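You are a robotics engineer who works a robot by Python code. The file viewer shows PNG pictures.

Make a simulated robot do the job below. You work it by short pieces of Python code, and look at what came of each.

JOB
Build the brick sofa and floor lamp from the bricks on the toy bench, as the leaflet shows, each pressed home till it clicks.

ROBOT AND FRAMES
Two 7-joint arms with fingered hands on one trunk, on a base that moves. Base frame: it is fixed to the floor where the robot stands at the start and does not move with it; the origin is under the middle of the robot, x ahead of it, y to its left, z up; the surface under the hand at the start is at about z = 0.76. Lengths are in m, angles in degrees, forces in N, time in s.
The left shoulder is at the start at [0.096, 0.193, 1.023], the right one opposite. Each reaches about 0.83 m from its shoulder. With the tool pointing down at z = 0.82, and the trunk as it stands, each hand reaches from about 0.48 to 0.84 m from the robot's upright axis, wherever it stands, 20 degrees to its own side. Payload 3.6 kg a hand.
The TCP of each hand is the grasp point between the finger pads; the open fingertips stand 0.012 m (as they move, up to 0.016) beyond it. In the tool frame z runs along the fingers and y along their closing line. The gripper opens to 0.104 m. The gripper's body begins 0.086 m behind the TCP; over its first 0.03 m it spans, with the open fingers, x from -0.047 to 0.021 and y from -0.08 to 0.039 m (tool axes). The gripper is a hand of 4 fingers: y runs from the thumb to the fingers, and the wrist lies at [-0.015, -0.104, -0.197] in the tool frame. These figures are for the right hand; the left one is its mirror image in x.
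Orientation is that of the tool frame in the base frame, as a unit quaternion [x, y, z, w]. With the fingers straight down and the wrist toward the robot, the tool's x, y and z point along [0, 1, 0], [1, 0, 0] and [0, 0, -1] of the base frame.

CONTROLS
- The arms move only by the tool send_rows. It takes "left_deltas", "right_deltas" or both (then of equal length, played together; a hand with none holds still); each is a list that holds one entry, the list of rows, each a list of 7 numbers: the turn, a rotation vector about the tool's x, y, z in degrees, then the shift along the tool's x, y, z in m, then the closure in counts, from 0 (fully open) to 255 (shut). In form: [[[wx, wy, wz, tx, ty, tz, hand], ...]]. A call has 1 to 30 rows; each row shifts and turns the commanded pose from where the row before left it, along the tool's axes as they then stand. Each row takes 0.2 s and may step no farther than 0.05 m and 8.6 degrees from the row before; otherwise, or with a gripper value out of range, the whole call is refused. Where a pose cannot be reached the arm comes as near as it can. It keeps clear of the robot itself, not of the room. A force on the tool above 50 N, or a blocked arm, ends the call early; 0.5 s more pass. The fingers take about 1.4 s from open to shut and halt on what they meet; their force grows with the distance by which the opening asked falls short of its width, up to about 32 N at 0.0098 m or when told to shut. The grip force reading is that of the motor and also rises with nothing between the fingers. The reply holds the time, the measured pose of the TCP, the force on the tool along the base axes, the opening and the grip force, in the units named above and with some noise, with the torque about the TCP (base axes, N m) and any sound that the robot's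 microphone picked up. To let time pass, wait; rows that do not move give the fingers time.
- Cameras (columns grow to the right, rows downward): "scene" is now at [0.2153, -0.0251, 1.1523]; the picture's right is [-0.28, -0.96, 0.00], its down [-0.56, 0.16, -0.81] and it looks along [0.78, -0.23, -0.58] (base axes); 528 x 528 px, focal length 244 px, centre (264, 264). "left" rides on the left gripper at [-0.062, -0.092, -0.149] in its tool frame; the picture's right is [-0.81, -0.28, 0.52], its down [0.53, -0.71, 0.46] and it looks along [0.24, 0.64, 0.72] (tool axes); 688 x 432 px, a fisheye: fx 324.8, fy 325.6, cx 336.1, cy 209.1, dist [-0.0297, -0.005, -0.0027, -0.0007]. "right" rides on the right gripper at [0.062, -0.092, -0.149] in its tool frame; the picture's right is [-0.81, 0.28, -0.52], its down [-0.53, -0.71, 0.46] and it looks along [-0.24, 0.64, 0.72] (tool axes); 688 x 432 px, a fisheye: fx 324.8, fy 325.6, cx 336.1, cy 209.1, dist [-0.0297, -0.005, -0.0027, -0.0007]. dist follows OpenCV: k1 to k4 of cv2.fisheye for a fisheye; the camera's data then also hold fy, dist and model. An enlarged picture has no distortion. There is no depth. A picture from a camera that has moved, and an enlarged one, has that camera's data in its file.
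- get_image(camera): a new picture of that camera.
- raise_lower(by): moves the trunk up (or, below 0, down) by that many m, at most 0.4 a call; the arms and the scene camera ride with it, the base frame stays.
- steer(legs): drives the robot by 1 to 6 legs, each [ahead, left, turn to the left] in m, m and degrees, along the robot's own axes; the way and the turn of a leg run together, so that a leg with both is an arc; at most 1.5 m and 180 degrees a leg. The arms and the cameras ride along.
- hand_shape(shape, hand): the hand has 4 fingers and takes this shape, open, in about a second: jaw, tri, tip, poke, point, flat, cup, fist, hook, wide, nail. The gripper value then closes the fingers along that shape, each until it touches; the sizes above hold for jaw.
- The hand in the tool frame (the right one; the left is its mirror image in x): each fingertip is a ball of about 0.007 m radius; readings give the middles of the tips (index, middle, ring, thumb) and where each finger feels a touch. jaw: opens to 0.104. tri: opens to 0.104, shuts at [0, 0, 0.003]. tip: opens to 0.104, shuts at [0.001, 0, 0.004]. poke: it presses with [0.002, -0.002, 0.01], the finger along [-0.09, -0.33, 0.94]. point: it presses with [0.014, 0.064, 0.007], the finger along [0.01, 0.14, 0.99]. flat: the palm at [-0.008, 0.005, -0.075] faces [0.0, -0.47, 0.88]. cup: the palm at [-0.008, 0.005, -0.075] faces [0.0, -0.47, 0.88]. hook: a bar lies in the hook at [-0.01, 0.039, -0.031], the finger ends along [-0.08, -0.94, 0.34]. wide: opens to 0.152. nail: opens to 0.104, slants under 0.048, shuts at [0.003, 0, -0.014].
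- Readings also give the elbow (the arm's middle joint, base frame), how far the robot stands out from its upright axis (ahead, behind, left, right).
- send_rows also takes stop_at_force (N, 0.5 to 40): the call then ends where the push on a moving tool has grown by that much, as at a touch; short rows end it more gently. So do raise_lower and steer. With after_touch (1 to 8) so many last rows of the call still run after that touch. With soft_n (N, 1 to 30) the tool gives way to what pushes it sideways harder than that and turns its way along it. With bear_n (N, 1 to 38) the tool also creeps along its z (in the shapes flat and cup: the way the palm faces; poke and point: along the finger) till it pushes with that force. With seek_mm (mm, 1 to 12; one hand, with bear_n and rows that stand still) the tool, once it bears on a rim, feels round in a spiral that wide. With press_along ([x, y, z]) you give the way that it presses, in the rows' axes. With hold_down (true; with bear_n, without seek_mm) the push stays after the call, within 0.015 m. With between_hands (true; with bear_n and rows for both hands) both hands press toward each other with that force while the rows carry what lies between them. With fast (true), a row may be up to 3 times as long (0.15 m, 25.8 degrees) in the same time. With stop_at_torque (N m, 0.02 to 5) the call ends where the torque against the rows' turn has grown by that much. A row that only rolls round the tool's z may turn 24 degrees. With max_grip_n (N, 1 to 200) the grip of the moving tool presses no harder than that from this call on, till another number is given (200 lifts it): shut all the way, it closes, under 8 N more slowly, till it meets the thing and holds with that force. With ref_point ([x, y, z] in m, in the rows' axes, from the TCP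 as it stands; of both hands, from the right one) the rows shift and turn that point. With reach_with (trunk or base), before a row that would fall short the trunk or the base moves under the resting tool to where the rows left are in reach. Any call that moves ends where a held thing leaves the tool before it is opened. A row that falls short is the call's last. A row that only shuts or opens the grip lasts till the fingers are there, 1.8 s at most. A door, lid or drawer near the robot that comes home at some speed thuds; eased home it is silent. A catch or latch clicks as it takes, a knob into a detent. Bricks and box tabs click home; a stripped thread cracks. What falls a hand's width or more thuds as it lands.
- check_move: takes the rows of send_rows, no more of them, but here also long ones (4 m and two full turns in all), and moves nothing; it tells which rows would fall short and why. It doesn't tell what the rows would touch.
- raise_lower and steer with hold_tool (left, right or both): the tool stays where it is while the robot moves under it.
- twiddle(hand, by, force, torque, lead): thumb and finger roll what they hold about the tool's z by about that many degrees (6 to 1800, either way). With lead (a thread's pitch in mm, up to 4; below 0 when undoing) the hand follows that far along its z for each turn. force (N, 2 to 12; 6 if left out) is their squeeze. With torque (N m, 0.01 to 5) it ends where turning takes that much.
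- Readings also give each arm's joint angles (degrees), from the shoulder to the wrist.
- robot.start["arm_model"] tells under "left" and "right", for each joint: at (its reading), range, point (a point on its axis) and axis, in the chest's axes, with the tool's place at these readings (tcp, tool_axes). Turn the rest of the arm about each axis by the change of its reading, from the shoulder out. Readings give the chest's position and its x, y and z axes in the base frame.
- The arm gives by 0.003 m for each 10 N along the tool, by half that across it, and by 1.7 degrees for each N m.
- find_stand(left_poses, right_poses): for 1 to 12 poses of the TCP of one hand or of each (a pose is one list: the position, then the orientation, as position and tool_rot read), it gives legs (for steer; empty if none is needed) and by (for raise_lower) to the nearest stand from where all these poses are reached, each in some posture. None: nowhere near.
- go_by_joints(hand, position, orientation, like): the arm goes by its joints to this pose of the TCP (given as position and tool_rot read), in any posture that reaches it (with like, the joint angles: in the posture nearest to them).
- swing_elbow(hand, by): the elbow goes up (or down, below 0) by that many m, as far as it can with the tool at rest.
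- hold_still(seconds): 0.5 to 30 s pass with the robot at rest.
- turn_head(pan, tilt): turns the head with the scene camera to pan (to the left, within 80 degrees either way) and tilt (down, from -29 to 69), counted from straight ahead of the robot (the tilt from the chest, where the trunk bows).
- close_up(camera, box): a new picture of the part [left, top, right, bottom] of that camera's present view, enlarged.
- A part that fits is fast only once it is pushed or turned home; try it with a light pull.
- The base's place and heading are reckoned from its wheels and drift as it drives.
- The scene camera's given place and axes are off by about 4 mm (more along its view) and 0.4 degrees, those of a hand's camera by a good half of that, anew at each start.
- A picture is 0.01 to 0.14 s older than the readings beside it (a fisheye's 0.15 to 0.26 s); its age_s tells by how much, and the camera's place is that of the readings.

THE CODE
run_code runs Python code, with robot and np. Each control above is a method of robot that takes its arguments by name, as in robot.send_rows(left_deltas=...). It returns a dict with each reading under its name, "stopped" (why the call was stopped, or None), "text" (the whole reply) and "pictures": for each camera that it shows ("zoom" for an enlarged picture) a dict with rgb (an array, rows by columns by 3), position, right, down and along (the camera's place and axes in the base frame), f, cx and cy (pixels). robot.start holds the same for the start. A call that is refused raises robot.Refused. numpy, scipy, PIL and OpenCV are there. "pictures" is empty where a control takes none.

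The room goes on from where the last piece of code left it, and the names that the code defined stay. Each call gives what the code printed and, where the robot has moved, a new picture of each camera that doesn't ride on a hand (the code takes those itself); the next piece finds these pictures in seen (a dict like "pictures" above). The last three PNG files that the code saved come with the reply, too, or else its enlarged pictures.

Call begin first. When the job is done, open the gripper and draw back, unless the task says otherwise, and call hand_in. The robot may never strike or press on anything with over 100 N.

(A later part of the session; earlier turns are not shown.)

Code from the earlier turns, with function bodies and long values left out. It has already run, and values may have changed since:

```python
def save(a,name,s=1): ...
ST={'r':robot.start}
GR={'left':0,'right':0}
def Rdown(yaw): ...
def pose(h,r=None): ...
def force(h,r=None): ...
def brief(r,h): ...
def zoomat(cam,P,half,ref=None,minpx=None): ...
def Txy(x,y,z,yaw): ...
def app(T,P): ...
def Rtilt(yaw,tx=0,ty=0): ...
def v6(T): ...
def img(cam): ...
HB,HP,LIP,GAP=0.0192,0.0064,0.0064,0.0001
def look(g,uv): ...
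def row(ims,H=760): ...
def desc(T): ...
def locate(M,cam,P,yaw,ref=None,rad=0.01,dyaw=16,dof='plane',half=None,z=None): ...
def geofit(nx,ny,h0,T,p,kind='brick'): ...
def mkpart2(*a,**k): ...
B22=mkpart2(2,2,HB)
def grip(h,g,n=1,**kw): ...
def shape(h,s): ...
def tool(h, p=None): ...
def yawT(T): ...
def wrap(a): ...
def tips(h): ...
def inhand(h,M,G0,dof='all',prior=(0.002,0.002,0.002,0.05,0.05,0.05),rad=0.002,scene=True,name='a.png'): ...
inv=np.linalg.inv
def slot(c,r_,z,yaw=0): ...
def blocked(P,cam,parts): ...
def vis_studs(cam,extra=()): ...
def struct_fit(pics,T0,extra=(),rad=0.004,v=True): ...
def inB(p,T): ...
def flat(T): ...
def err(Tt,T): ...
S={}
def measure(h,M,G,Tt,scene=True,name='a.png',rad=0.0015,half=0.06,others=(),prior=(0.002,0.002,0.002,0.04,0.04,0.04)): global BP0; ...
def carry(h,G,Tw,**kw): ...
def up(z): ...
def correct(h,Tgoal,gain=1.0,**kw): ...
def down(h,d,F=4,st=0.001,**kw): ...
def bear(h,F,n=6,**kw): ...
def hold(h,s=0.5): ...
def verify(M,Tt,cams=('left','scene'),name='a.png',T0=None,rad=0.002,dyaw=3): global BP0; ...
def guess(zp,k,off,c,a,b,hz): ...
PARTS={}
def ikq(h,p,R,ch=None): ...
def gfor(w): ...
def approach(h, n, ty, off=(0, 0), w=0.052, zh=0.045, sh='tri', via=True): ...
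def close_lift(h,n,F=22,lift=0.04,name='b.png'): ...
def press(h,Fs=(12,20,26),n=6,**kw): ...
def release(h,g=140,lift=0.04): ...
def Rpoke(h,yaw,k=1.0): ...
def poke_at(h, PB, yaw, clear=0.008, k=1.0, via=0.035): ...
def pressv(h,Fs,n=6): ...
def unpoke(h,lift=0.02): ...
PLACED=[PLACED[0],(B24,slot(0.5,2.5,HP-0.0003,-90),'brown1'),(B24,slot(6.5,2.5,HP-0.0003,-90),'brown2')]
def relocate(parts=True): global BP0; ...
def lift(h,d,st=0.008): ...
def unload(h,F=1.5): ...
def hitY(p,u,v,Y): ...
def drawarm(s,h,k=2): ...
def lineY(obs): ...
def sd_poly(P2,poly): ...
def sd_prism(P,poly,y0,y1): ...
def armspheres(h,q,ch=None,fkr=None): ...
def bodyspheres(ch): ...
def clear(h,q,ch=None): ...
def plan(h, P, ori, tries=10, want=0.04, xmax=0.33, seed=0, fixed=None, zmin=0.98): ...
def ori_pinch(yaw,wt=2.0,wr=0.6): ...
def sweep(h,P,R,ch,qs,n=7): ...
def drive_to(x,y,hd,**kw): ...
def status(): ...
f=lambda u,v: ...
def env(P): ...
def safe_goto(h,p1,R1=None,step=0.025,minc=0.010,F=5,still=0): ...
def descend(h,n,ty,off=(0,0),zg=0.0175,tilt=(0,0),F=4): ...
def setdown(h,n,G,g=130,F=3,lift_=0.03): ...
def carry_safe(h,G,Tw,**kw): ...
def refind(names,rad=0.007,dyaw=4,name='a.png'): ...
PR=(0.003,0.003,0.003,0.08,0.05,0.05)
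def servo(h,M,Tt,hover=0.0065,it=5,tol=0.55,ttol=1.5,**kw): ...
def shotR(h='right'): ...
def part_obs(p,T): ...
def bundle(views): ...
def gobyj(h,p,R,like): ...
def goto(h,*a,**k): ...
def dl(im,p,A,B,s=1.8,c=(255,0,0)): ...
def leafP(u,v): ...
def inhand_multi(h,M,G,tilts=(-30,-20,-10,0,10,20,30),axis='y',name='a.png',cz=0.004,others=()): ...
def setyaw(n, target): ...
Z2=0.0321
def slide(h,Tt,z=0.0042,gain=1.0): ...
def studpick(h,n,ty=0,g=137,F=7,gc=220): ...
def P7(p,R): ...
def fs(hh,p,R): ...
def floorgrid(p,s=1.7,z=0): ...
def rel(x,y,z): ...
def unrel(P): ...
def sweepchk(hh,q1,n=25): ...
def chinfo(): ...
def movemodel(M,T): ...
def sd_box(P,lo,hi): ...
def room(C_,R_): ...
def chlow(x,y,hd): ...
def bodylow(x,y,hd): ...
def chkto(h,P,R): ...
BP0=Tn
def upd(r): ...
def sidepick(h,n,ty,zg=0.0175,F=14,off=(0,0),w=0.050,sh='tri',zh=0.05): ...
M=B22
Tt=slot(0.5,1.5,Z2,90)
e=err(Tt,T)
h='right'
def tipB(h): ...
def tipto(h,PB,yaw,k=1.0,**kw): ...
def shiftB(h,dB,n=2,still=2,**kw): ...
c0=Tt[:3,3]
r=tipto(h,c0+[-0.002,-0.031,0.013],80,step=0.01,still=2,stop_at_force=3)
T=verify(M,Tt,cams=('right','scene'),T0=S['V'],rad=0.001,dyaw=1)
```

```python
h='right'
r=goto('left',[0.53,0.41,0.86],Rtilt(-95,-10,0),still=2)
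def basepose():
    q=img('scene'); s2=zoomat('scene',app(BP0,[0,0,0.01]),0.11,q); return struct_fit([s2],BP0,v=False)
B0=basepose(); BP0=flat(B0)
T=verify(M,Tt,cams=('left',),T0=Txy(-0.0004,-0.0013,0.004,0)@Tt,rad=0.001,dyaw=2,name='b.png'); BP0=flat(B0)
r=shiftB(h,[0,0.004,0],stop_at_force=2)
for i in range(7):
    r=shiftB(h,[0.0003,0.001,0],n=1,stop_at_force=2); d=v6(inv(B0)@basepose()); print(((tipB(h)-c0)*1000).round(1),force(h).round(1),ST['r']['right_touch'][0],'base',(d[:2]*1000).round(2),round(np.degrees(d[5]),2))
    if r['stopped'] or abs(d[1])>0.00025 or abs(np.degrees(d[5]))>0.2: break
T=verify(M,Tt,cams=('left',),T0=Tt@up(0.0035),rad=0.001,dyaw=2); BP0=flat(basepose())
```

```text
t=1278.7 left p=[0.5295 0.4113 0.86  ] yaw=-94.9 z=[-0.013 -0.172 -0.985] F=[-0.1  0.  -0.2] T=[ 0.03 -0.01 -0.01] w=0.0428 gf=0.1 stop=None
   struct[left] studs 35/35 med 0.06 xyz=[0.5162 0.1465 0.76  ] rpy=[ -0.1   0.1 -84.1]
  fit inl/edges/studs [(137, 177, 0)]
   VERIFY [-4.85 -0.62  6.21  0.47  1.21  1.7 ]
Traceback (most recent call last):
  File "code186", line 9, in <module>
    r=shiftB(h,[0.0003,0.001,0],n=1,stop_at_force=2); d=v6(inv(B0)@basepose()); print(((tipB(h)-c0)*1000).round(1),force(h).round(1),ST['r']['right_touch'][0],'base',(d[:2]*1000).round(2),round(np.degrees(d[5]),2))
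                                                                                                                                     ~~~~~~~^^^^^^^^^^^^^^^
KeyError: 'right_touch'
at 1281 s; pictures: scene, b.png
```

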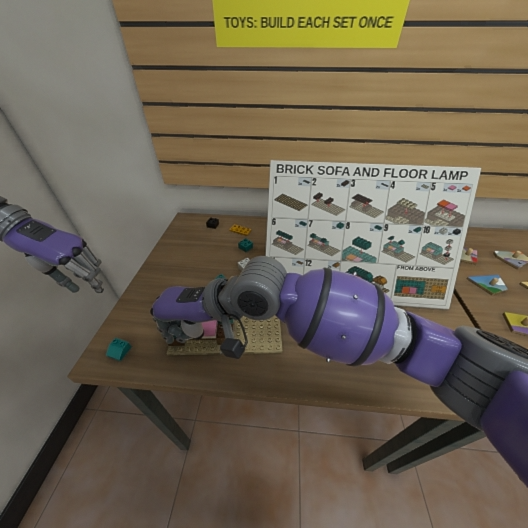

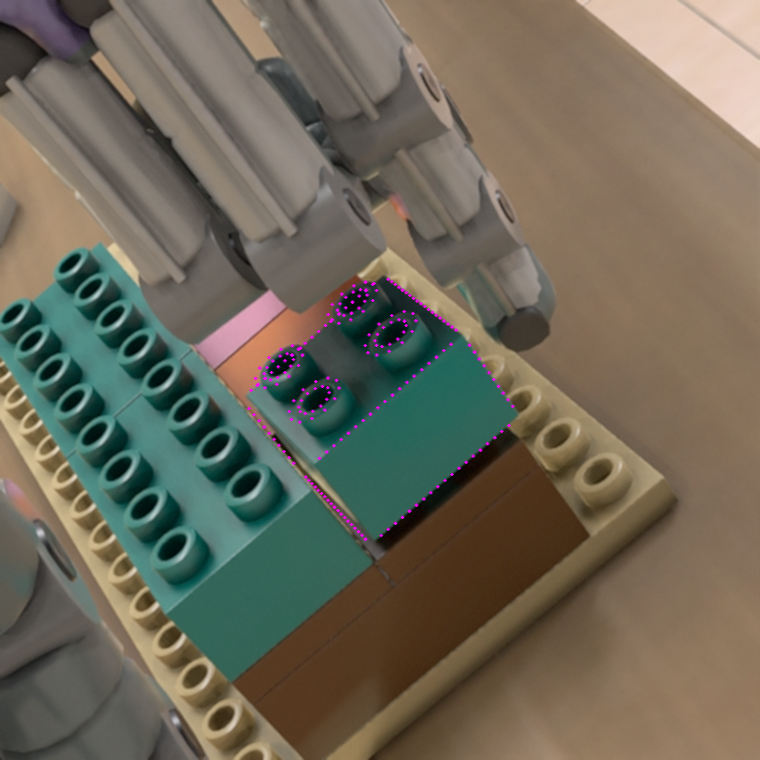

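```python
for i in range(7):
    r=shiftB(h,[0.0003,0.001,0],n=1,stop_at_force=2); d=v6(inv(B0)@basepose()); print(((tipB(h)-c0)*1000).round(1),force(h).round(1),ST['r'].get('right_touch'),'base',(d[:2]*1000).round(2),round(np.degrees(d[5]),2))
    if r['stopped'] or abs(d[1])>0.00025 or abs(np.degrees(d[5]))>0.2: break
BP0=flat(basepose())
z_=zoomat('left',app(BP0@Tt,[0,0,0.01]),0.035); save(z_['rgb'],'a.png',1.2)
```

```text
[ -2.1 -24.8  14. ] [-0.5 -0.1  0.2] None base [0.01 0.04] -0.01
[ -0.8 -24.1  13.7] [-1.3 -0.4  0.5] None base [0.01 0.05] 0.03
[ -0.2 -21.9  12.7] [-0.8  0.3  0.3] [[-0.0043, 0.0018, 0.0035], None, None, None] base [0.02 0.23] -0.08
[ -0.2 -20.9  13.3] [-0.6  1.1 -0.5] None base [0.12 0.93] -0.39
at 1284 s; pictures: scene, a.png
```

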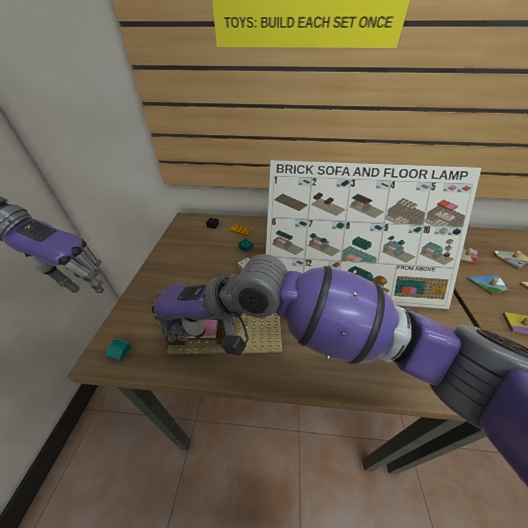

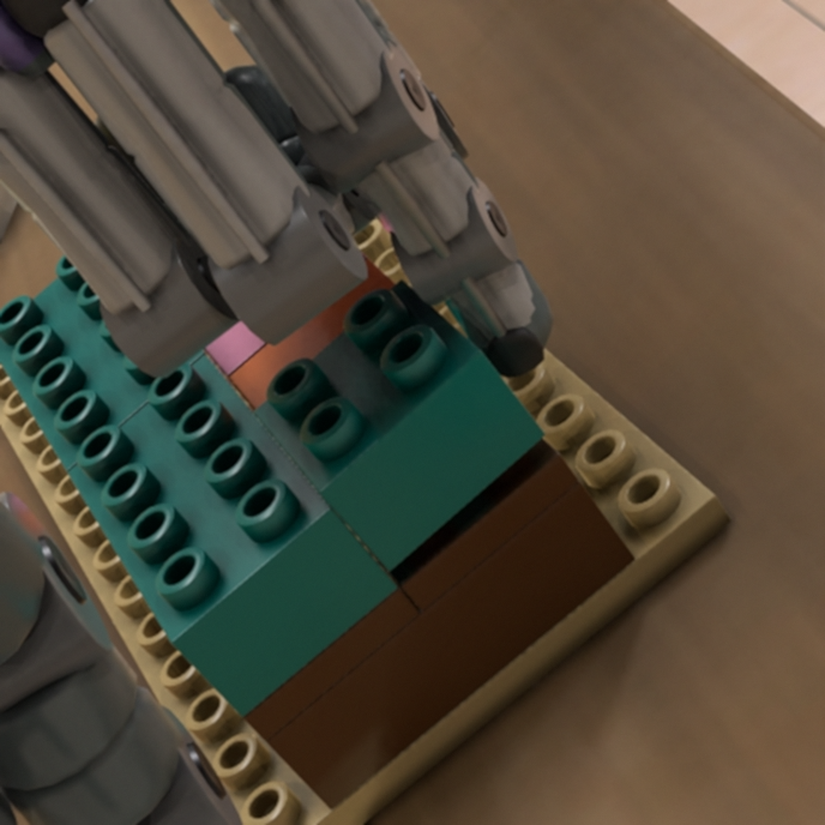

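```python
r=shiftB(h,[0,-0.006,0],still=0); r=shiftB(h,[0,0,0.06],n=6,still=0); r=tipto(h,c0+[0.03,0,0.09],80,still=2)
T=verify(M,Tt,cams=('left','scene'),T0=Tt@up(0.0035),rad=0.001,dyaw=2)
```

```text
struct[left] studs 55/55 med 0.05 xyz=[0.5172 0.1457 0.7599] rpy=[  0.    0.1 -84.5]
   struct[scene] studs 72/77 med 0.08 xyz=[0.518  0.143  0.7599] rpy=[  0.    0.  -84.4]
  fit inl/edges/studs [(103, 177, 2), (143, 222, 4)]
   VERIFY [ 0.28  0.26  3.51 -1.03 -0.62 -0.17]
at 1288 s; pictures: scene, a.png
```

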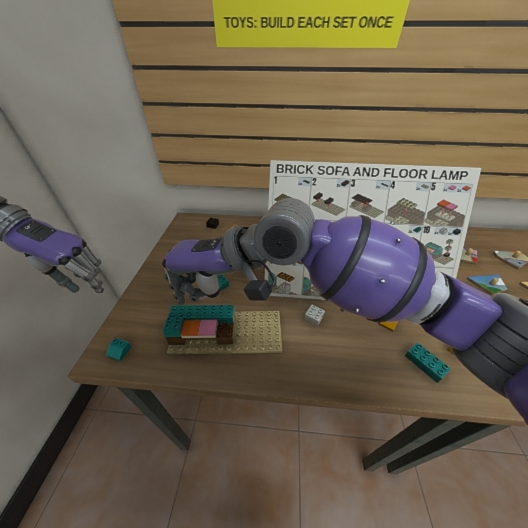

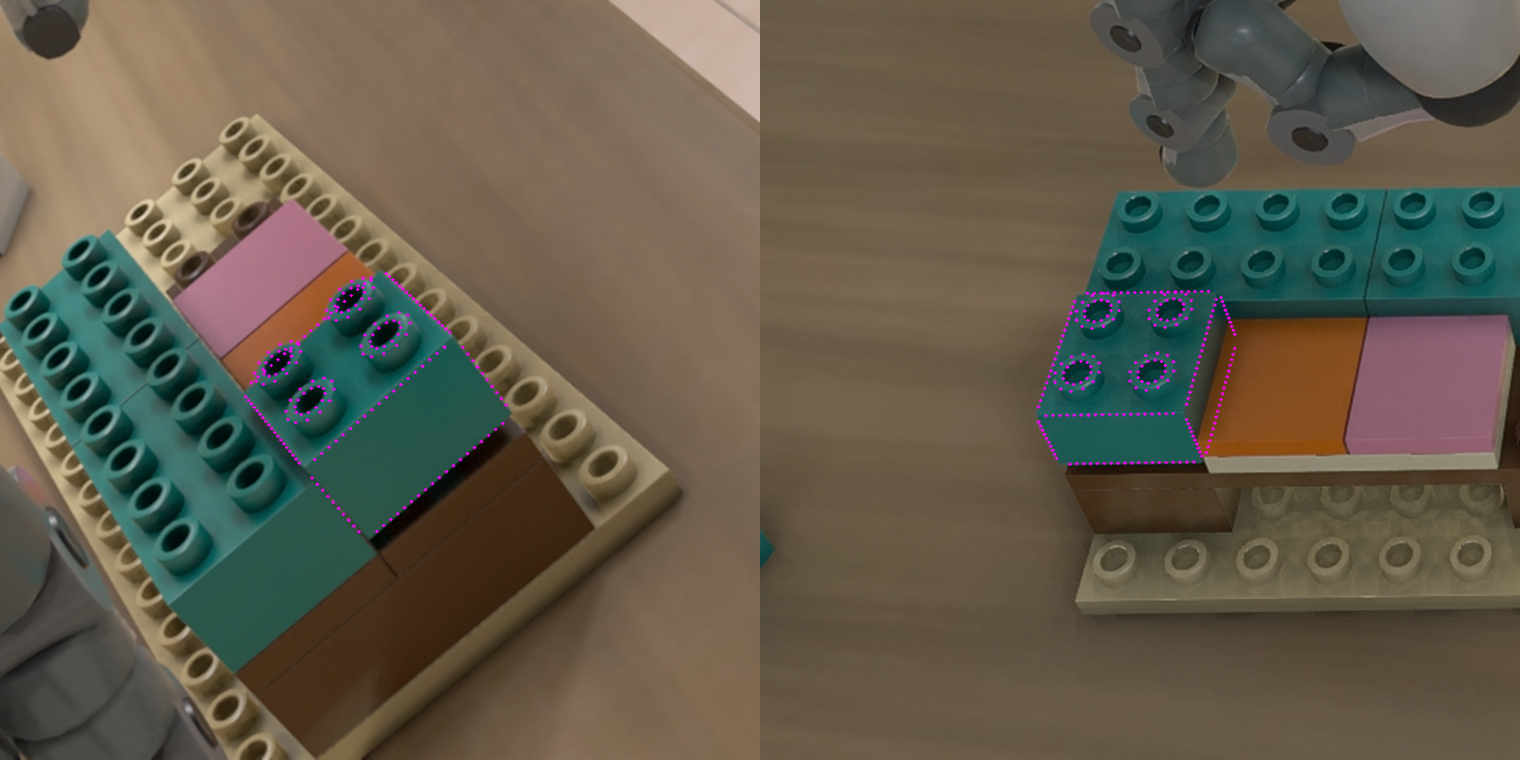

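```python
h='right'
r=tipto(h,c0+[0.01,0,0.08],10); print(r['right_joint angles'])
r=poke_at(h,c0+[0.0005,-0.0005,HB+0.0035],10,via=0.03); print((tipB(h)-c0)*1000)
z1=zoomat('left',app(BP0@Tt,[0,0,0.015]),0.035)
ok=pressv(h,(6,11,15,18)); print(ok,(tipB(h)-c0)*1000)
z2=zoomat('left',app(BP0@Tt,[0,0,0.015]),0.035); save(row([z1['rgb'],z2['rgb']]),'a.png')
```

```text
[88.3, -5.4, -78.0, 110.5, 0.6, -103.8, 76.0]
   tip err [-2.2  1.8  6.7]
t=1294.4 right p=[0.4907 0.2335 0.8229] yaw=9.1 z=[ 0.306  0.15  -0.94 ] F=[0.5 0.3 0.6] T=[-0.04 -0.01  0.01] w=0.0 gf=0.1 stop=stopped in row 12 (right hand): the force on the tool changed by as much as was asked; the commanded pose now lies on the row's line, as far along as the tool got
   > stopped in row 12 (right hand): the force on the tool changed by as much as was asked; the commanded pose now lies on the row's line, as far along as the tool got
[ 0.7047 -0.4907 28.1058]
t=1295.8 right p=[0.4904 0.2335 0.8224] yaw=9.0 z=[ 0.31   0.155 -0.938] F=[0.2 1.  5.6] T=[ 0.02 -0.06  0.  ] w=0.0 gf=0.0 stop=None
t=1297.2 right p=[0.49   0.2333 0.8215] yaw=9.0 z=[ 0.31   0.159 -0.937] F=[-0.   0.1 10.9] T=[ 0.05 -0.01  0.03] w=0.0 gf=0.1 stop=None
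t=1298.6 right p=[0.4902 0.2341 0.8205] yaw=9.2 z=[ 0.311  0.161 -0.937] F=[ 1.6  0.4 14.4] T=[ 0.08 -0.1   0.04] w=0.0 gf=0.0 stop=None
   > heard: click
True [ 0.0761 -0.9079 25.7422]
at 1299 s; pictures: scene, a.png
```

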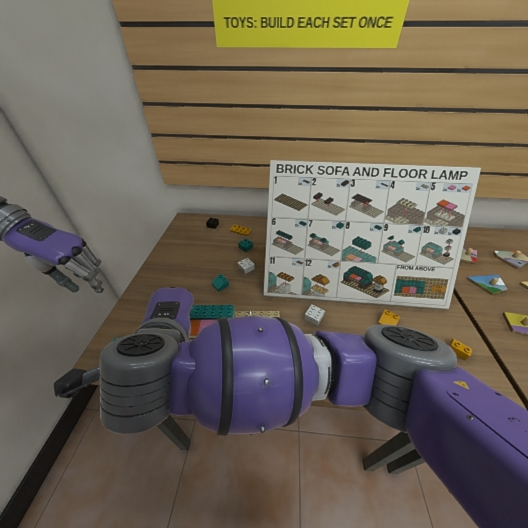

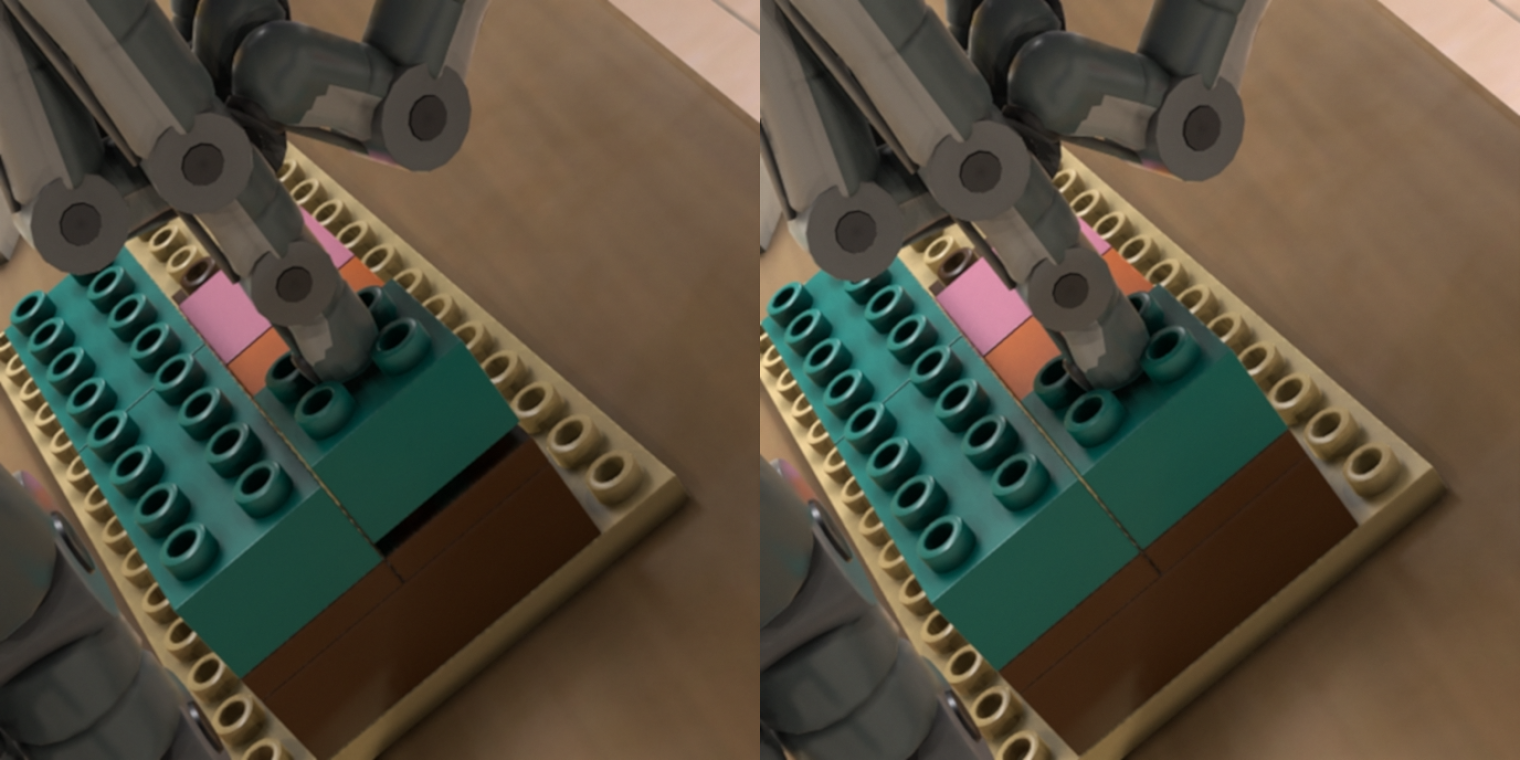

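```python
h='right'
unpoke(h,0.04); r=goto(h,[0.47,0.0,0.90],Rdown(20)); r=goto(h,[0.44,-0.28,0.93],Rdown(30))
T=verify(M,Tt,cams=('left','scene'),name='c.png',rad=0.001,dyaw=1)
PLACED.append((B22,Tt@up(-0.0002),'tealA')); PARTS.pop('tealA')
h='left'
r=goto(h,[0.52,0.38,0.92],Rdown(-60))
r=drive_to(0.11,0.03,0); r=upd(robot.turn_head(pan=10,tilt=45)); s2=relocate(False); refind(['tealB'],name=None)
shape(h,'tri'); grip(h,gfor(0.05),2)
M,T=PARTS['tealB']; ok=safe_goto(h,[T[0,3],T[1,3]+0.02,0.86],Rdown(yawT(T)),step=0.06); assert ok
G,T=sidepick(h,'tealB',0,zg=0.021,F=11)
```

```text
t=1299.9 right p=[0.4909 0.233  0.8196] yaw=9.2 z=[ 0.304  0.152 -0.941] F=[ 1.3 -0.9  1.7] T=[ 0.01 -0.06  0.  ] w=0.0 gf=0.1 stop=None
t=1301.1 right p=[0.4907 0.2343 0.8264] yaw=9.2 z=[ 0.304  0.152 -0.941] F=[ 0.   0.1 -0.3] T=[0.03 0.   0.03] w=0.0 gf=0.0 stop=None
t=1302.5 right p=[0.4905 0.233  0.86  ] yaw=9.2 z=[ 0.304  0.152 -0.941] F=[-0.2 -0.7  0.5] T=[0.05 0.02 0.02] w=0.0 gf=0.0 stop=None
t=1304.2 right p=[0.469  0.0008 0.9007] yaw=20.2 z=[ 0.001  0.002 -1.   ] F=[-0.1  0.2  1. ] T=[0.01 0.02 0.  ] w=0.0 gf=0.1 stop=None
t=1306.3 right p=[ 0.4424 -0.2788  0.9316] yaw=29.9 z=[-0.002  0.001 -1.   ] F=[-0.3  0.5  1.1] T=[0.03 0.06 0.03] w=0.0 gf=0.1 stop=None
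   struct[left] studs 54/54 med 0.04 xyz=[0.5168 0.1455 0.7594] rpy=[ -0.1   0.1 -83.9]
   struct[scene] studs 75/76 med 0.07 xyz=[0.5169 0.1421 0.7596] rpy=[ -0.    0.  -83.9]
  fit inl/edges/studs [(102, 132, 2), (143, 222, 4)]
   VERIFY [ 0.05  0.02 -0.3  -0.06  0.16  0.09]
t=1307.8 left p=[0.5212 0.381  0.9185] yaw=-60.0 z=[ 0.001 -0.002 -1.   ] F=[ 0.8 -0.1 -0.5] T=[-0.01  0.02  0.  ] w=0.0428 gf=0.1 stop=None
base [ 0.1119  0.0308 -0.7   ] None [0.529, 0.28, 0.574, 0.572]
   struct[scene] studs 67/67 med 0.05 xyz=[0.5165 0.1416 0.7597] rpy=[ -0.1  -0.  -83.9]
   shift xyz=[ 0.0005 -0.0005  0.    ] rpy=[ 0.  0. -0.]
tealB   fit inl/edges/studs [(119, 222, 4)]
   xyz=[0.8014 0.1419 0.7597] rpy=[  0.    0.  -37.1] 22.8
t=1327.7 left p=[0.8    0.165  0.8614] yaw=-36.7 z=[ 0.  0. -1.] F=[-0.3  0.8  1.2] T=[-0.   -0.02  0.03] w=0.0502 gf=0.0 stop=None
   worst (0.081, 'h2', 'leaf') q [110.1, 33.4, -70.8, 68.1, 78.0, -59.6, -4.6]
t=1329.6 left p=[0.8016 0.1407 0.8088] yaw=-37.2 z=[ 0.003 -0.    -1.   ] F=[ 0.3 -0.5  0.4] T=[ 0.03 -0.05  0.01] w=0.0502 gf=0.0 stop=None
  fit inl/edges/studs [(188, 222, 4)]
   xyz=[0.8005 0.1417 0.7597] rpy=[  0.    0.  -36.9] 21.3
t=1331.4 left p=[0.8013 0.1416 0.7823] yaw=-36.8 z=[-0.001 -0.006 -1.   ] F=[-0.3 -1.  -0.5] T=[-0.01 -0.02  0.  ] w=0.0502 gf=0.1 stop=None
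t=1331.9 left p=[0.8012 0.1413 0.7824] yaw=-36.8 z=[ 0.001 -0.007 -1.   ] F=[-0.8 -0.3  0.2] T=[-0.    0.01 -0.01] w=0.0502 gf=0.2 stop=None
  fit inl/edges/studs [(172, 222, 3)]
   world xyz=[0.8006 0.1427 0.7595] rpy=[  0.2   0.1 -36.8] in hand xyz=[0.     0.0006 0.0228] rpy=[-179.7   -0.3   89.8]
   trim [-0.1  0.7  1.8]
  fit inl/edges/studs [(164, 222, 2)]
   world xyz=[0.8019 0.1413 0.7595] rpy=[  0.3   0.1 -37. ] in hand xyz=[0.0004 0.0004 0.0217] rpy=[-179.5   -0.4   89.9]
t=1335.0 left p=[0.8003 0.1417 0.7809] yaw=-36.8 z=[ 0.001 -0.007 -1.   ] F=[-0.9  0.   0.5] T=[-0.01 -0.02  0.02] w=0.027 gf=11.5 stop=None
   tips [[-9.5, 18.3, 4.1], [9.5, 18.7, 4.2], [24.7, -5.1, -63.1], [0.3, -21.8, 3.0]] touch [[-0.0083, 0.0141, 0.0038], [0.0089, 0.0133, 0.0042], None, [-0.0001, -0.0168, 0.0032]]
t=1336.1 left p=[0.8027 0.1416 0.7874] yaw=-36.8 z=[ 0.001 -0.007 -1.   ] F=[-0.9 -0.1  0.1] T=[-0.    0.01  0.02] w=0.027 gf=11.3 stop=None
  fit inl/edges/studs [(138, 222, 2)]
   world xyz=[0.8027 0.1421 0.7656] rpy=[  0.3   0.3 -36.5] in hand xyz=[ 0.0002 -0.0001  0.0218] rpy=[-179.5   -0.6   89.5]
t=1339.1 left p=[0.8027 0.1415 0.7873] yaw=-36.8 z=[ 0.001 -0.007 -1.   ] F=[0.1 0.3 0.2] T=[0.01 0.   0.  ] w=0.027 gf=11.1 stop=None
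   tips [[-9.5, 18.3, 4.1], [9.5, 18.7, 4.2], [25.0, -5.3, -64.8], [0.3, -21.8, 3.0]] touch [[-0.0091, 0.0142, 0.0037], [0.009, 0.0139, 0.0039], None, [-0.0002, -0.0171, 0.003]]
  fit inl/edges/studs [(139, 222, 2)]
   world xyz=[0.8027 0.1421 0.7656] rpy=[  0.3   0.3 -36.5] in hand xyz=[ 0.0002 -0.0002  0.0217] rpy=[-179.5   -0.6   89.5]
at 1339 s; pictures: scene, c.png, a.png
```

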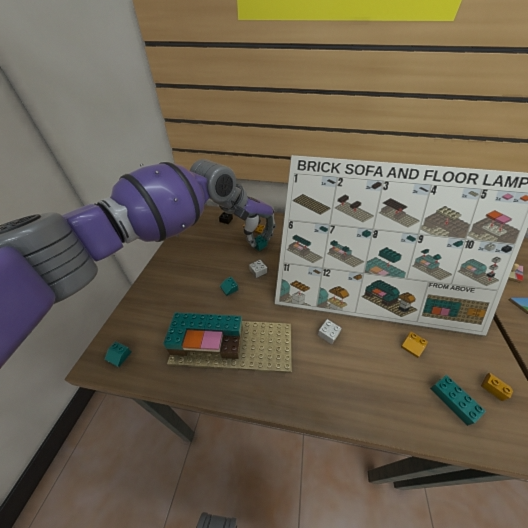

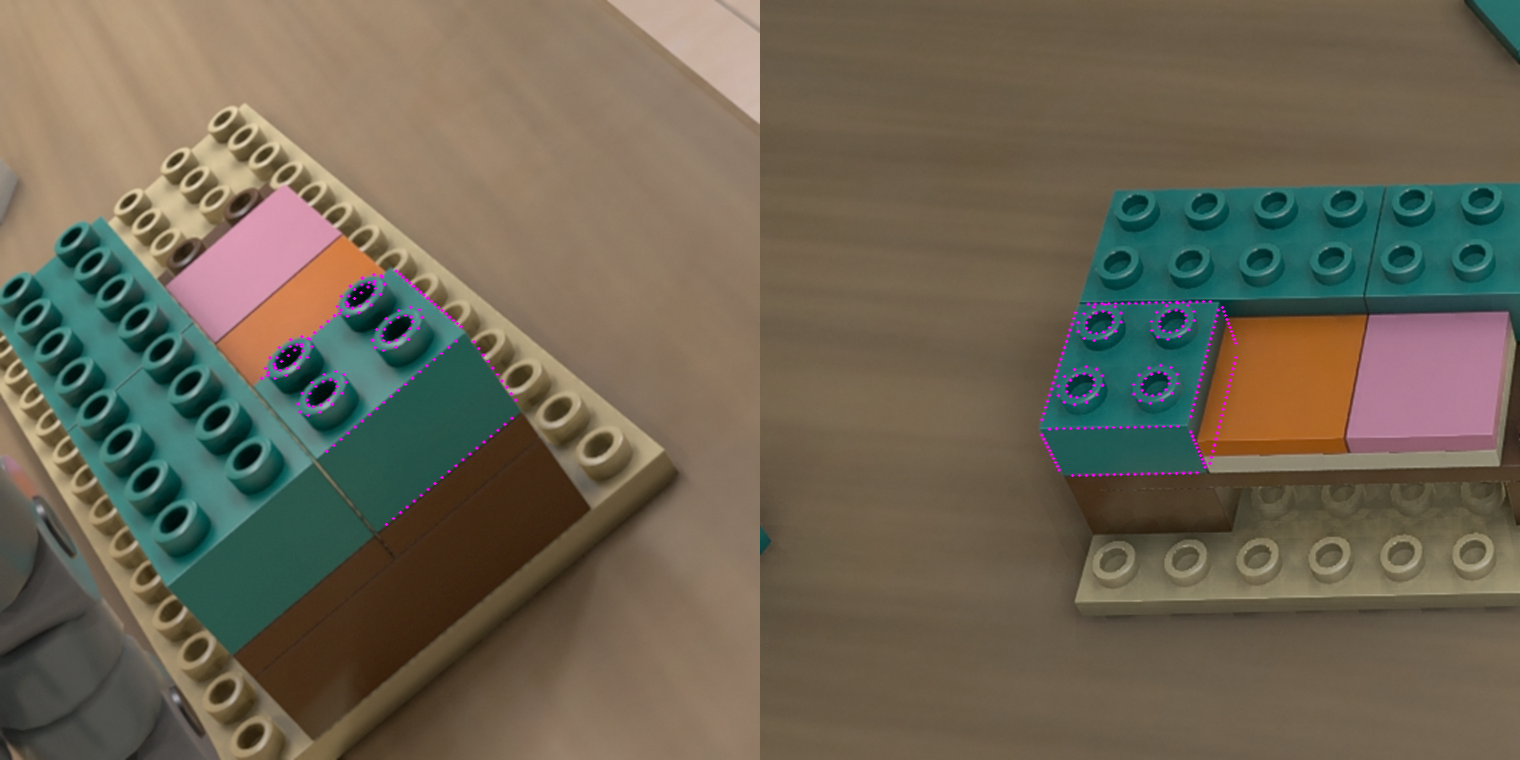

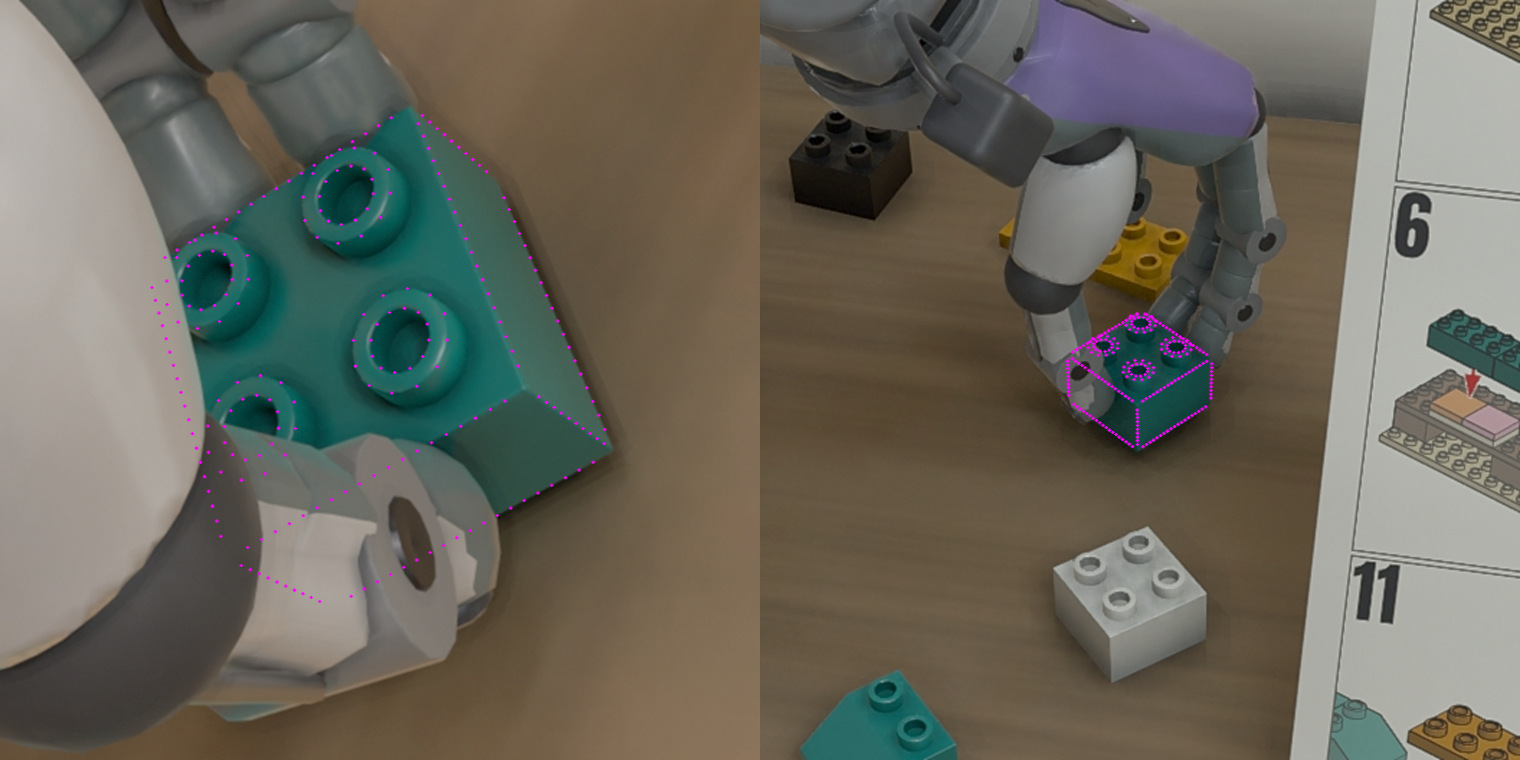

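```python
h='left'; M=B22
def regrip(h,M,G,zg,F):
    r=down(h,0.010,2.5,0.001); r=grip(h,gfor(0.042),2); hold(h)
    G,T=inhand(h,M,G,dof='z',prior=None,name=None)
    for i in range(4):
        dz=zg-G[2,3]
        if abs(dz)<0.00035: break
        r=down(h,-dz*0.9,None,0.001); hold(h); G,T=inhand(h,M,inv(tool(h))@T,dof='z',prior=None,name=None)
    r=grip(h,255,3,max_grip_n=F); brief(r,h); tips(h)
    r=down(h,-0.006,None,0.002); G,T=inhand(h,M,G,rad=0.002,name=None); r=hold(h,3); tips(h)
    G,T=inhand(h,M,G,rad=0.001); S['G']=G; return G,T
G,T=regrip(h,M,G,0.0206,11)
```

```text
t=1341.5 left p=[0.802  0.1415 0.7812] yaw=-36.8 z=[ 0.001 -0.007 -1.   ] F=[-0.8 -0.3  0.9] T=[-0.04  0.   -0.02] w=0.0271 gf=11.0 stop=stopped in row 10 (left hand): the force on the tool changed by as much as was asked; the commanded pose now lies on the row's line, as far along as the tool got
   > stopped in row 10 (left hand): the force on the tool changed by as much as was asked; the commanded pose now lies on the row's line, as far along as the tool got
t=1343.5 left p=[0.8021 0.1415 0.781 ] yaw=-36.8 z=[ 0.001 -0.007 -1.   ] F=[-0.1  0.5  0.1] T=[-0.01  0.02 -0.01] w=0.0422 gf=0.0 stop=None
  fit inl/edges/studs [(158, 222, 2)]
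   world xyz=[0.8023 0.1422 0.7594] rpy=[  0.3   0.4 -35.7] in hand xyz=[-0.0001 -0.0004  0.0209] rpy=[-179.5   -0.6   88.7]
t=1345.0 left p=[0.8015 0.1418 0.7797] yaw=-36.8 z=[ 0.001 -0.007 -1.   ] F=[-0.6 -0.3 -1.5] T=[-0.02  0.02 -0.03] w=0.0282 gf=10.8 stop=None
   tips [[-7.8, 20.1, 4.4], [9.5, 19.7, 3.4], [24.6, -7.0, -60.3], [0.1, -21.6, 3.4]] touch [[-0.0082, 0.0146, 0.0047], [0.0087, 0.0156, 0.0031], None, [0.0001, -0.0155, 0.0031]]
t=1346.0 left p=[0.8008 0.1417 0.7867] yaw=-36.8 z=[ 0.001 -0.007 -1.   ] F=[-0.5 -0.6 -0.7] T=[-0.02  0.01  0.  ] w=0.0276 gf=11.2 stop=None
  fit inl/edges/studs [(137, 222, 2)]
   world xyz=[0.8018 0.1419 0.7653] rpy=[ -0.9   0.8 -35.6] in hand xyz=[-0.0002  0.0005  0.0208] rpy=[179.2  -1.   88.7]
t=1349.0 left p=[0.8008 0.1417 0.7865] yaw=-36.8 z=[ 0.001 -0.007 -1.   ] F=[ 0.   0.4 -0.2] T=[0.   0.01 0.  ] w=0.0276 gf=11.2 stop=None
   tips [[-7.8, 20.1, 4.4], [8.1, 20.0, 3.7], [25.1, -3.9, -64.8], [0.1, -21.6, 3.4]] touch [[-0.0082, 0.0155, 0.0038], [0.0078, 0.0151, 0.0044], None, [-0.0007, -0.017, 0.0029]]
  fit inl/edges/studs [(141, 222, 2)]
   world xyz=[0.8017 0.1422 0.7653] rpy=[ -0.8   0.7 -36.8] in hand xyz=[0.     0.0002 0.0207] rpy=[179.3  -0.9  89.9]
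at 1349 s; pictures: scene, a.png
```

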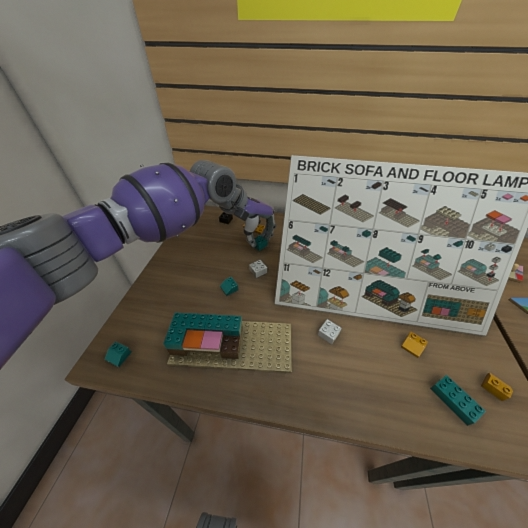

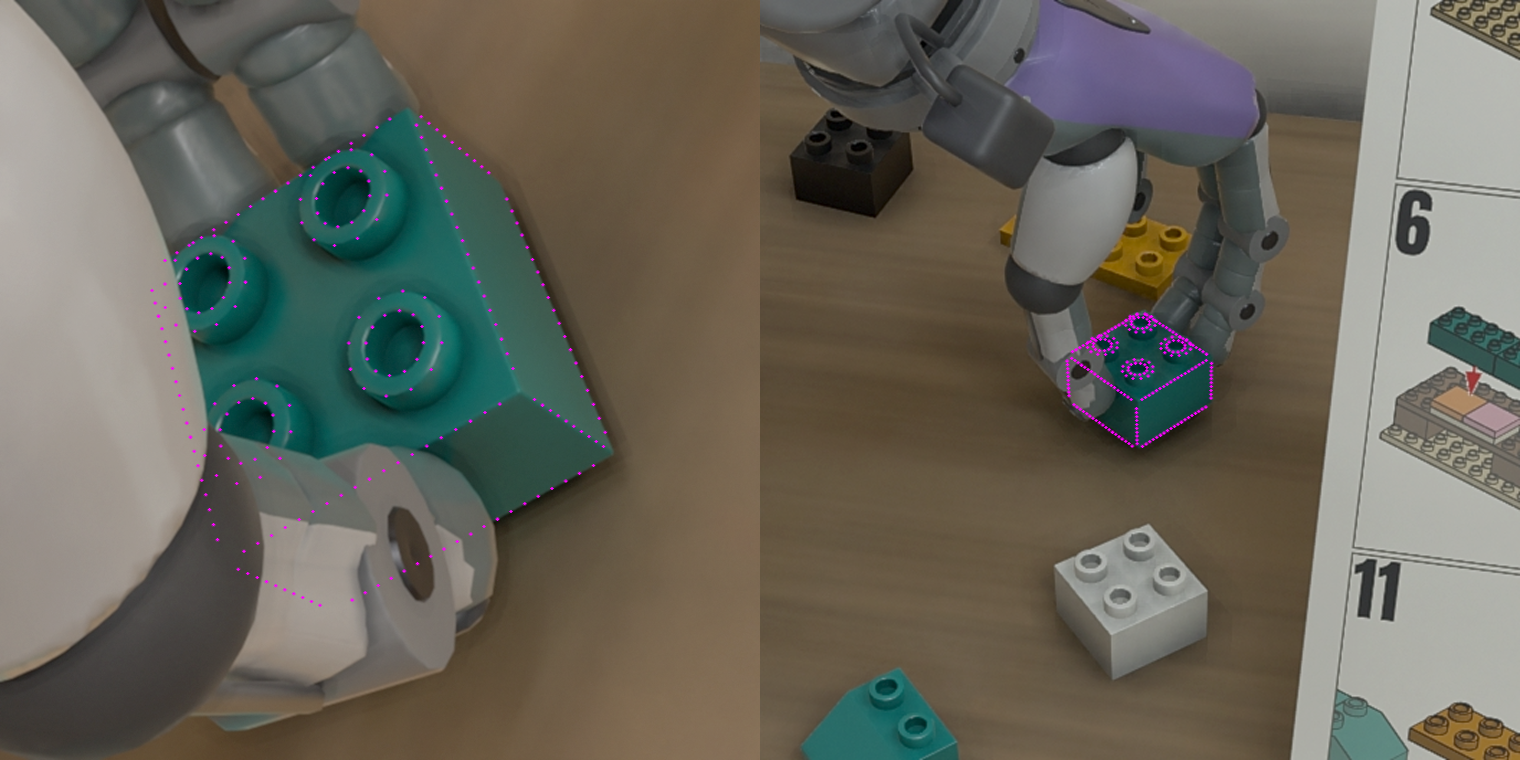

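```python
h='left'; M=B22; Tt=slot(6.5,1.5,Z2,0)
r=down(h,-0.035,None,0.005); assert not r['stopped']
r=carry(h,G,Txy(0.72,0.19,0.803,-55),step=0.015,ang=3); assert not r['stopped']
r=carry(h,G,Txy(0.60,0.17,0.824,-80),step=0.015,ang=3); assert not r['stopped']; tips(h)
r=carry(h,G,BP0@Tt@Txy(0.002,-0.002,0.031,0),step=0.015,ang=2,still=2); tips(h); print(r['left_joint angles'])
G,T=measure(h,M,G,Tt,prior=PR,name=None,rad=0.003)
ok=servo(h,M,Txy(0.0008,-0.0008,0,0)@Tt,hover=0.022,prior=PR,name='b.png',tol=0.5); print(ok,err(Tt,S['T']).round(2))
if ok:
    r=down(h,0.007,2.5)
    G,T=measure(h,M,S['G'],Tt,prior=PR,name=None)
    if not r['stopped'] and err(Tt,T)[0]>0.15:
        r=down(h,0.007,2.5)
        G,T=measure(h,M,S['G'],Tt,prior=PR)
```

```text
t=1351.1 left p=[0.8004 0.1422 0.8213] yaw=-36.8 z=[-0.001 -0.006 -1.   ] F=[ 0.8  0.9 -0.1] T=[ 0.02 -0.06 -0.02] w=0.0261 gf=11.4 stop=None
t=1353.0 left p=[0.7204 0.1905 0.825 ] yaw=-55.1 z=[ 0.019 -0.01  -1.   ] F=[ 0.7  0.7 -0.6] T=[-0.04  0.01  0.01] w=0.0252 gf=10.9 stop=None
t=1355.3 left p=[0.5995 0.1705 0.8433] yaw=-80.0 z=[ 0.014 -0.01  -1.   ] F=[ 0.1  0.6 -0.9] T=[ 0.    0.02 -0.02] w=0.0258 gf=11.3 stop=None
   tips [[-8.6, 18.7, 3.9], [8.9, 20.3, 4.1], [25.1, -3.9, -64.8], [0.7, -22.6, 3.5]] touch [[-0.009, 0.0145, 0.004], [0.0092, 0.0149, 0.0041], None, [0.0004, -0.0167, 0.003]]
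t=1357.4 left p=[0.4986 0.1381 0.8438] yaw=-84.5 z=[ 0.013 -0.015 -1.   ] F=[-0.4  0.8 -0.6] T=[-0.04 -0.03  0.02] w=0.0272 gf=11.2 stop=None
   tips [[-9.5, 20.0, 4.2], [7.4, 20.5, 3.5], [25.1, -3.9, -64.8], [-1.4, -22.0, 3.0]] touch [[-0.0087, 0.0151, 0.0035], [0.0088, 0.0151, 0.0028], None, [-0.0011, -0.0167, 0.0027]]
[94.7, 64.0, -67.7, 129.6, 92.6, -59.4, -24.6]
   struct[left] studs 26/26 med 0.06 xyz=[0.5151 0.142  0.7608] rpy=[ -0.2   0.2 -83.9]
   struct[scene] studs 66/67 med 0.06 xyz=[0.5165 0.1415 0.7599] rpy=[ -0.1  -0.  -83.9]
  fit inl/edges/studs [(141, 222, 2), (115, 222, 4)]
   ERR mm/deg [ 1.51 -1.5  30.63  1.89 -0.43  0.56]  in hand xyz=[-0.0001 -0.      0.0207] rpy=[-178.9   -0.7   88.8]
   struct[left] studs 27/27 med 0.06 xyz=[0.5171 0.1422 0.7598] rpy=[ -0.1   0.1 -83.9]
   struct[scene] studs 61/63 med 0.06 xyz=[0.5164 0.1414 0.7599] rpy=[ -0.1  -0.  -83.9]
  fit inl/edges/studs [(133, 222, 2), (116, 222, 4)]
   ERR mm/deg [ 0.1  -0.14 23.61  0.8  -0.2   1.24]  in hand xyz=[-0.0005 -0.0002  0.0204] rpy=[-178.6   -0.7   88.1]
   struct[left] studs 23/23 med 0.06 xyz=[0.5159 0.143  0.7595] rpy=[ -0.2   0.2 -83.8]
   struct[scene] studs 61/61 med 0.06 xyz=[0.5163 0.1415 0.76  ] rpy=[ -0.1  -0.  -83.9]
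  fit inl/edges/studs [(143, 222, 2), (137, 222, 4)]
   ERR mm/deg [-0.01 -0.31 22.08 -1.45  0.76 -0.25]  in hand xyz=[-0.0005 -0.0003  0.0203] rpy=[179.6  -1.2  88.6]
   struct[left] studs 23/23 med 0.06 xyz=[0.5152 0.1429 0.7601] rpy=[ -0.2   0.2 -84. ]
   struct[scene] studs 60/61 med 0.06 xyz=[0.5164 0.1415 0.7599] rpy=[ -0.1  -0.  -83.8]
  fit inl/edges/studs [(141, 222, 2), (151, 222, 4)]
   ERR mm/deg [ 0.22  0.2  21.78 -1.16  0.1  -1.02]  in hand xyz=[-0.0001 -0.0001  0.0206] rpy=[179.4  -1.   89.4]
   struct[left] studs 26/26 med 0.06 xyz=[0.5155 0.1416 0.7599] rpy=[ -0.1   0.1 -83.8]
   struct[scene] studs 63/64 med 0.06 xyz=[0.5164 0.1415 0.7599] rpy=[ -0.1  -0.  -83.9]
  fit inl/edges/studs [(133, 222, 2), (148, 222, 4)]
   ERR mm/deg [ 0.06  0.72 21.58 -0.33 -0.15 -0.13]  in hand xyz=[-0.     -0.      0.0206] rpy=[179.5  -1.1  89.3]
   struct[left] studs 26/26 med 0.05 xyz=[0.516  0.1418 0.7599] rpy=[ -0.2   0.  -84. ]
   struct[scene] studs 64/65 med 0.05 xyz=[0.5164 0.1415 0.7599] rpy=[ -0.1  -0.1 -83.9]
  fit inl/edges/studs [(128, 222, 2), (136, 222, 4)]
   ERR mm/deg [-0.12  0.27 22.57  1.14  0.21 -0.23]  in hand xyz=[0.     0.     0.0207] rpy=[-179.5   -1.    89.4]
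True [ 0.68 -0.53 22.57  1.14  0.21 -0.23]
t=1362.7 left p=[0.4993 0.1384 0.829 ] yaw=-84.6 z=[ 0.009 -0.016 -1.   ] F=[ 0.8 -0.1 -0.5] T=[0.   0.02 0.02] w=0.0261 gf=10.6 stop=None
   struct[left] studs 25/25 med 0.06 xyz=[0.5157 0.141  0.7589] rpy=[ -0.1   0.1 -83.9]
   struct[scene] studs 64/65 med 0.06 xyz=[0.5164 0.1415 0.7599] rpy=[ -0.1  -0.1 -83.9]
  fit inl/edges/studs [(81, 222, 2), (152, 222, 4)]
   ERR mm/deg [ 0.79 -0.91 16.89 -0.1  -0.27 -0.42]  in hand xyz=[-0.0005  0.0001  0.0209] rpy=[179.4  -0.8  89.6]
t=1364.5 left p=[0.4989 0.1397 0.8207] yaw=-84.6 z=[ 0.011 -0.016 -1.   ] F=[ 0.5  0.  -0.3] T=[-0.03  0.03  0.02] w=0.0261 gf=10.8 stop=None
   struct[left] studs 24/24 med 0.06 xyz=[0.5153 0.1426 0.7596] rpy=[ -0.2   0.2 -83.9]
   struct[scene] studs 59/60 med 0.06 xyz=[0.5164 0.1415 0.7599] rpy=[ -0.1  -0.1 -83.8]
  fit inl/edges/studs [(125, 222, 2), (167, 222, 4)]
   ERR mm/deg [ 0.33 -0.43  8.82 -0.1  -0.02 -0.18]  in hand xyz=[-0.0002 -0.0001  0.0205] rpy=[179.4  -1.   89.3]
at 1364 s; pictures: scene, b.png, a.png
```

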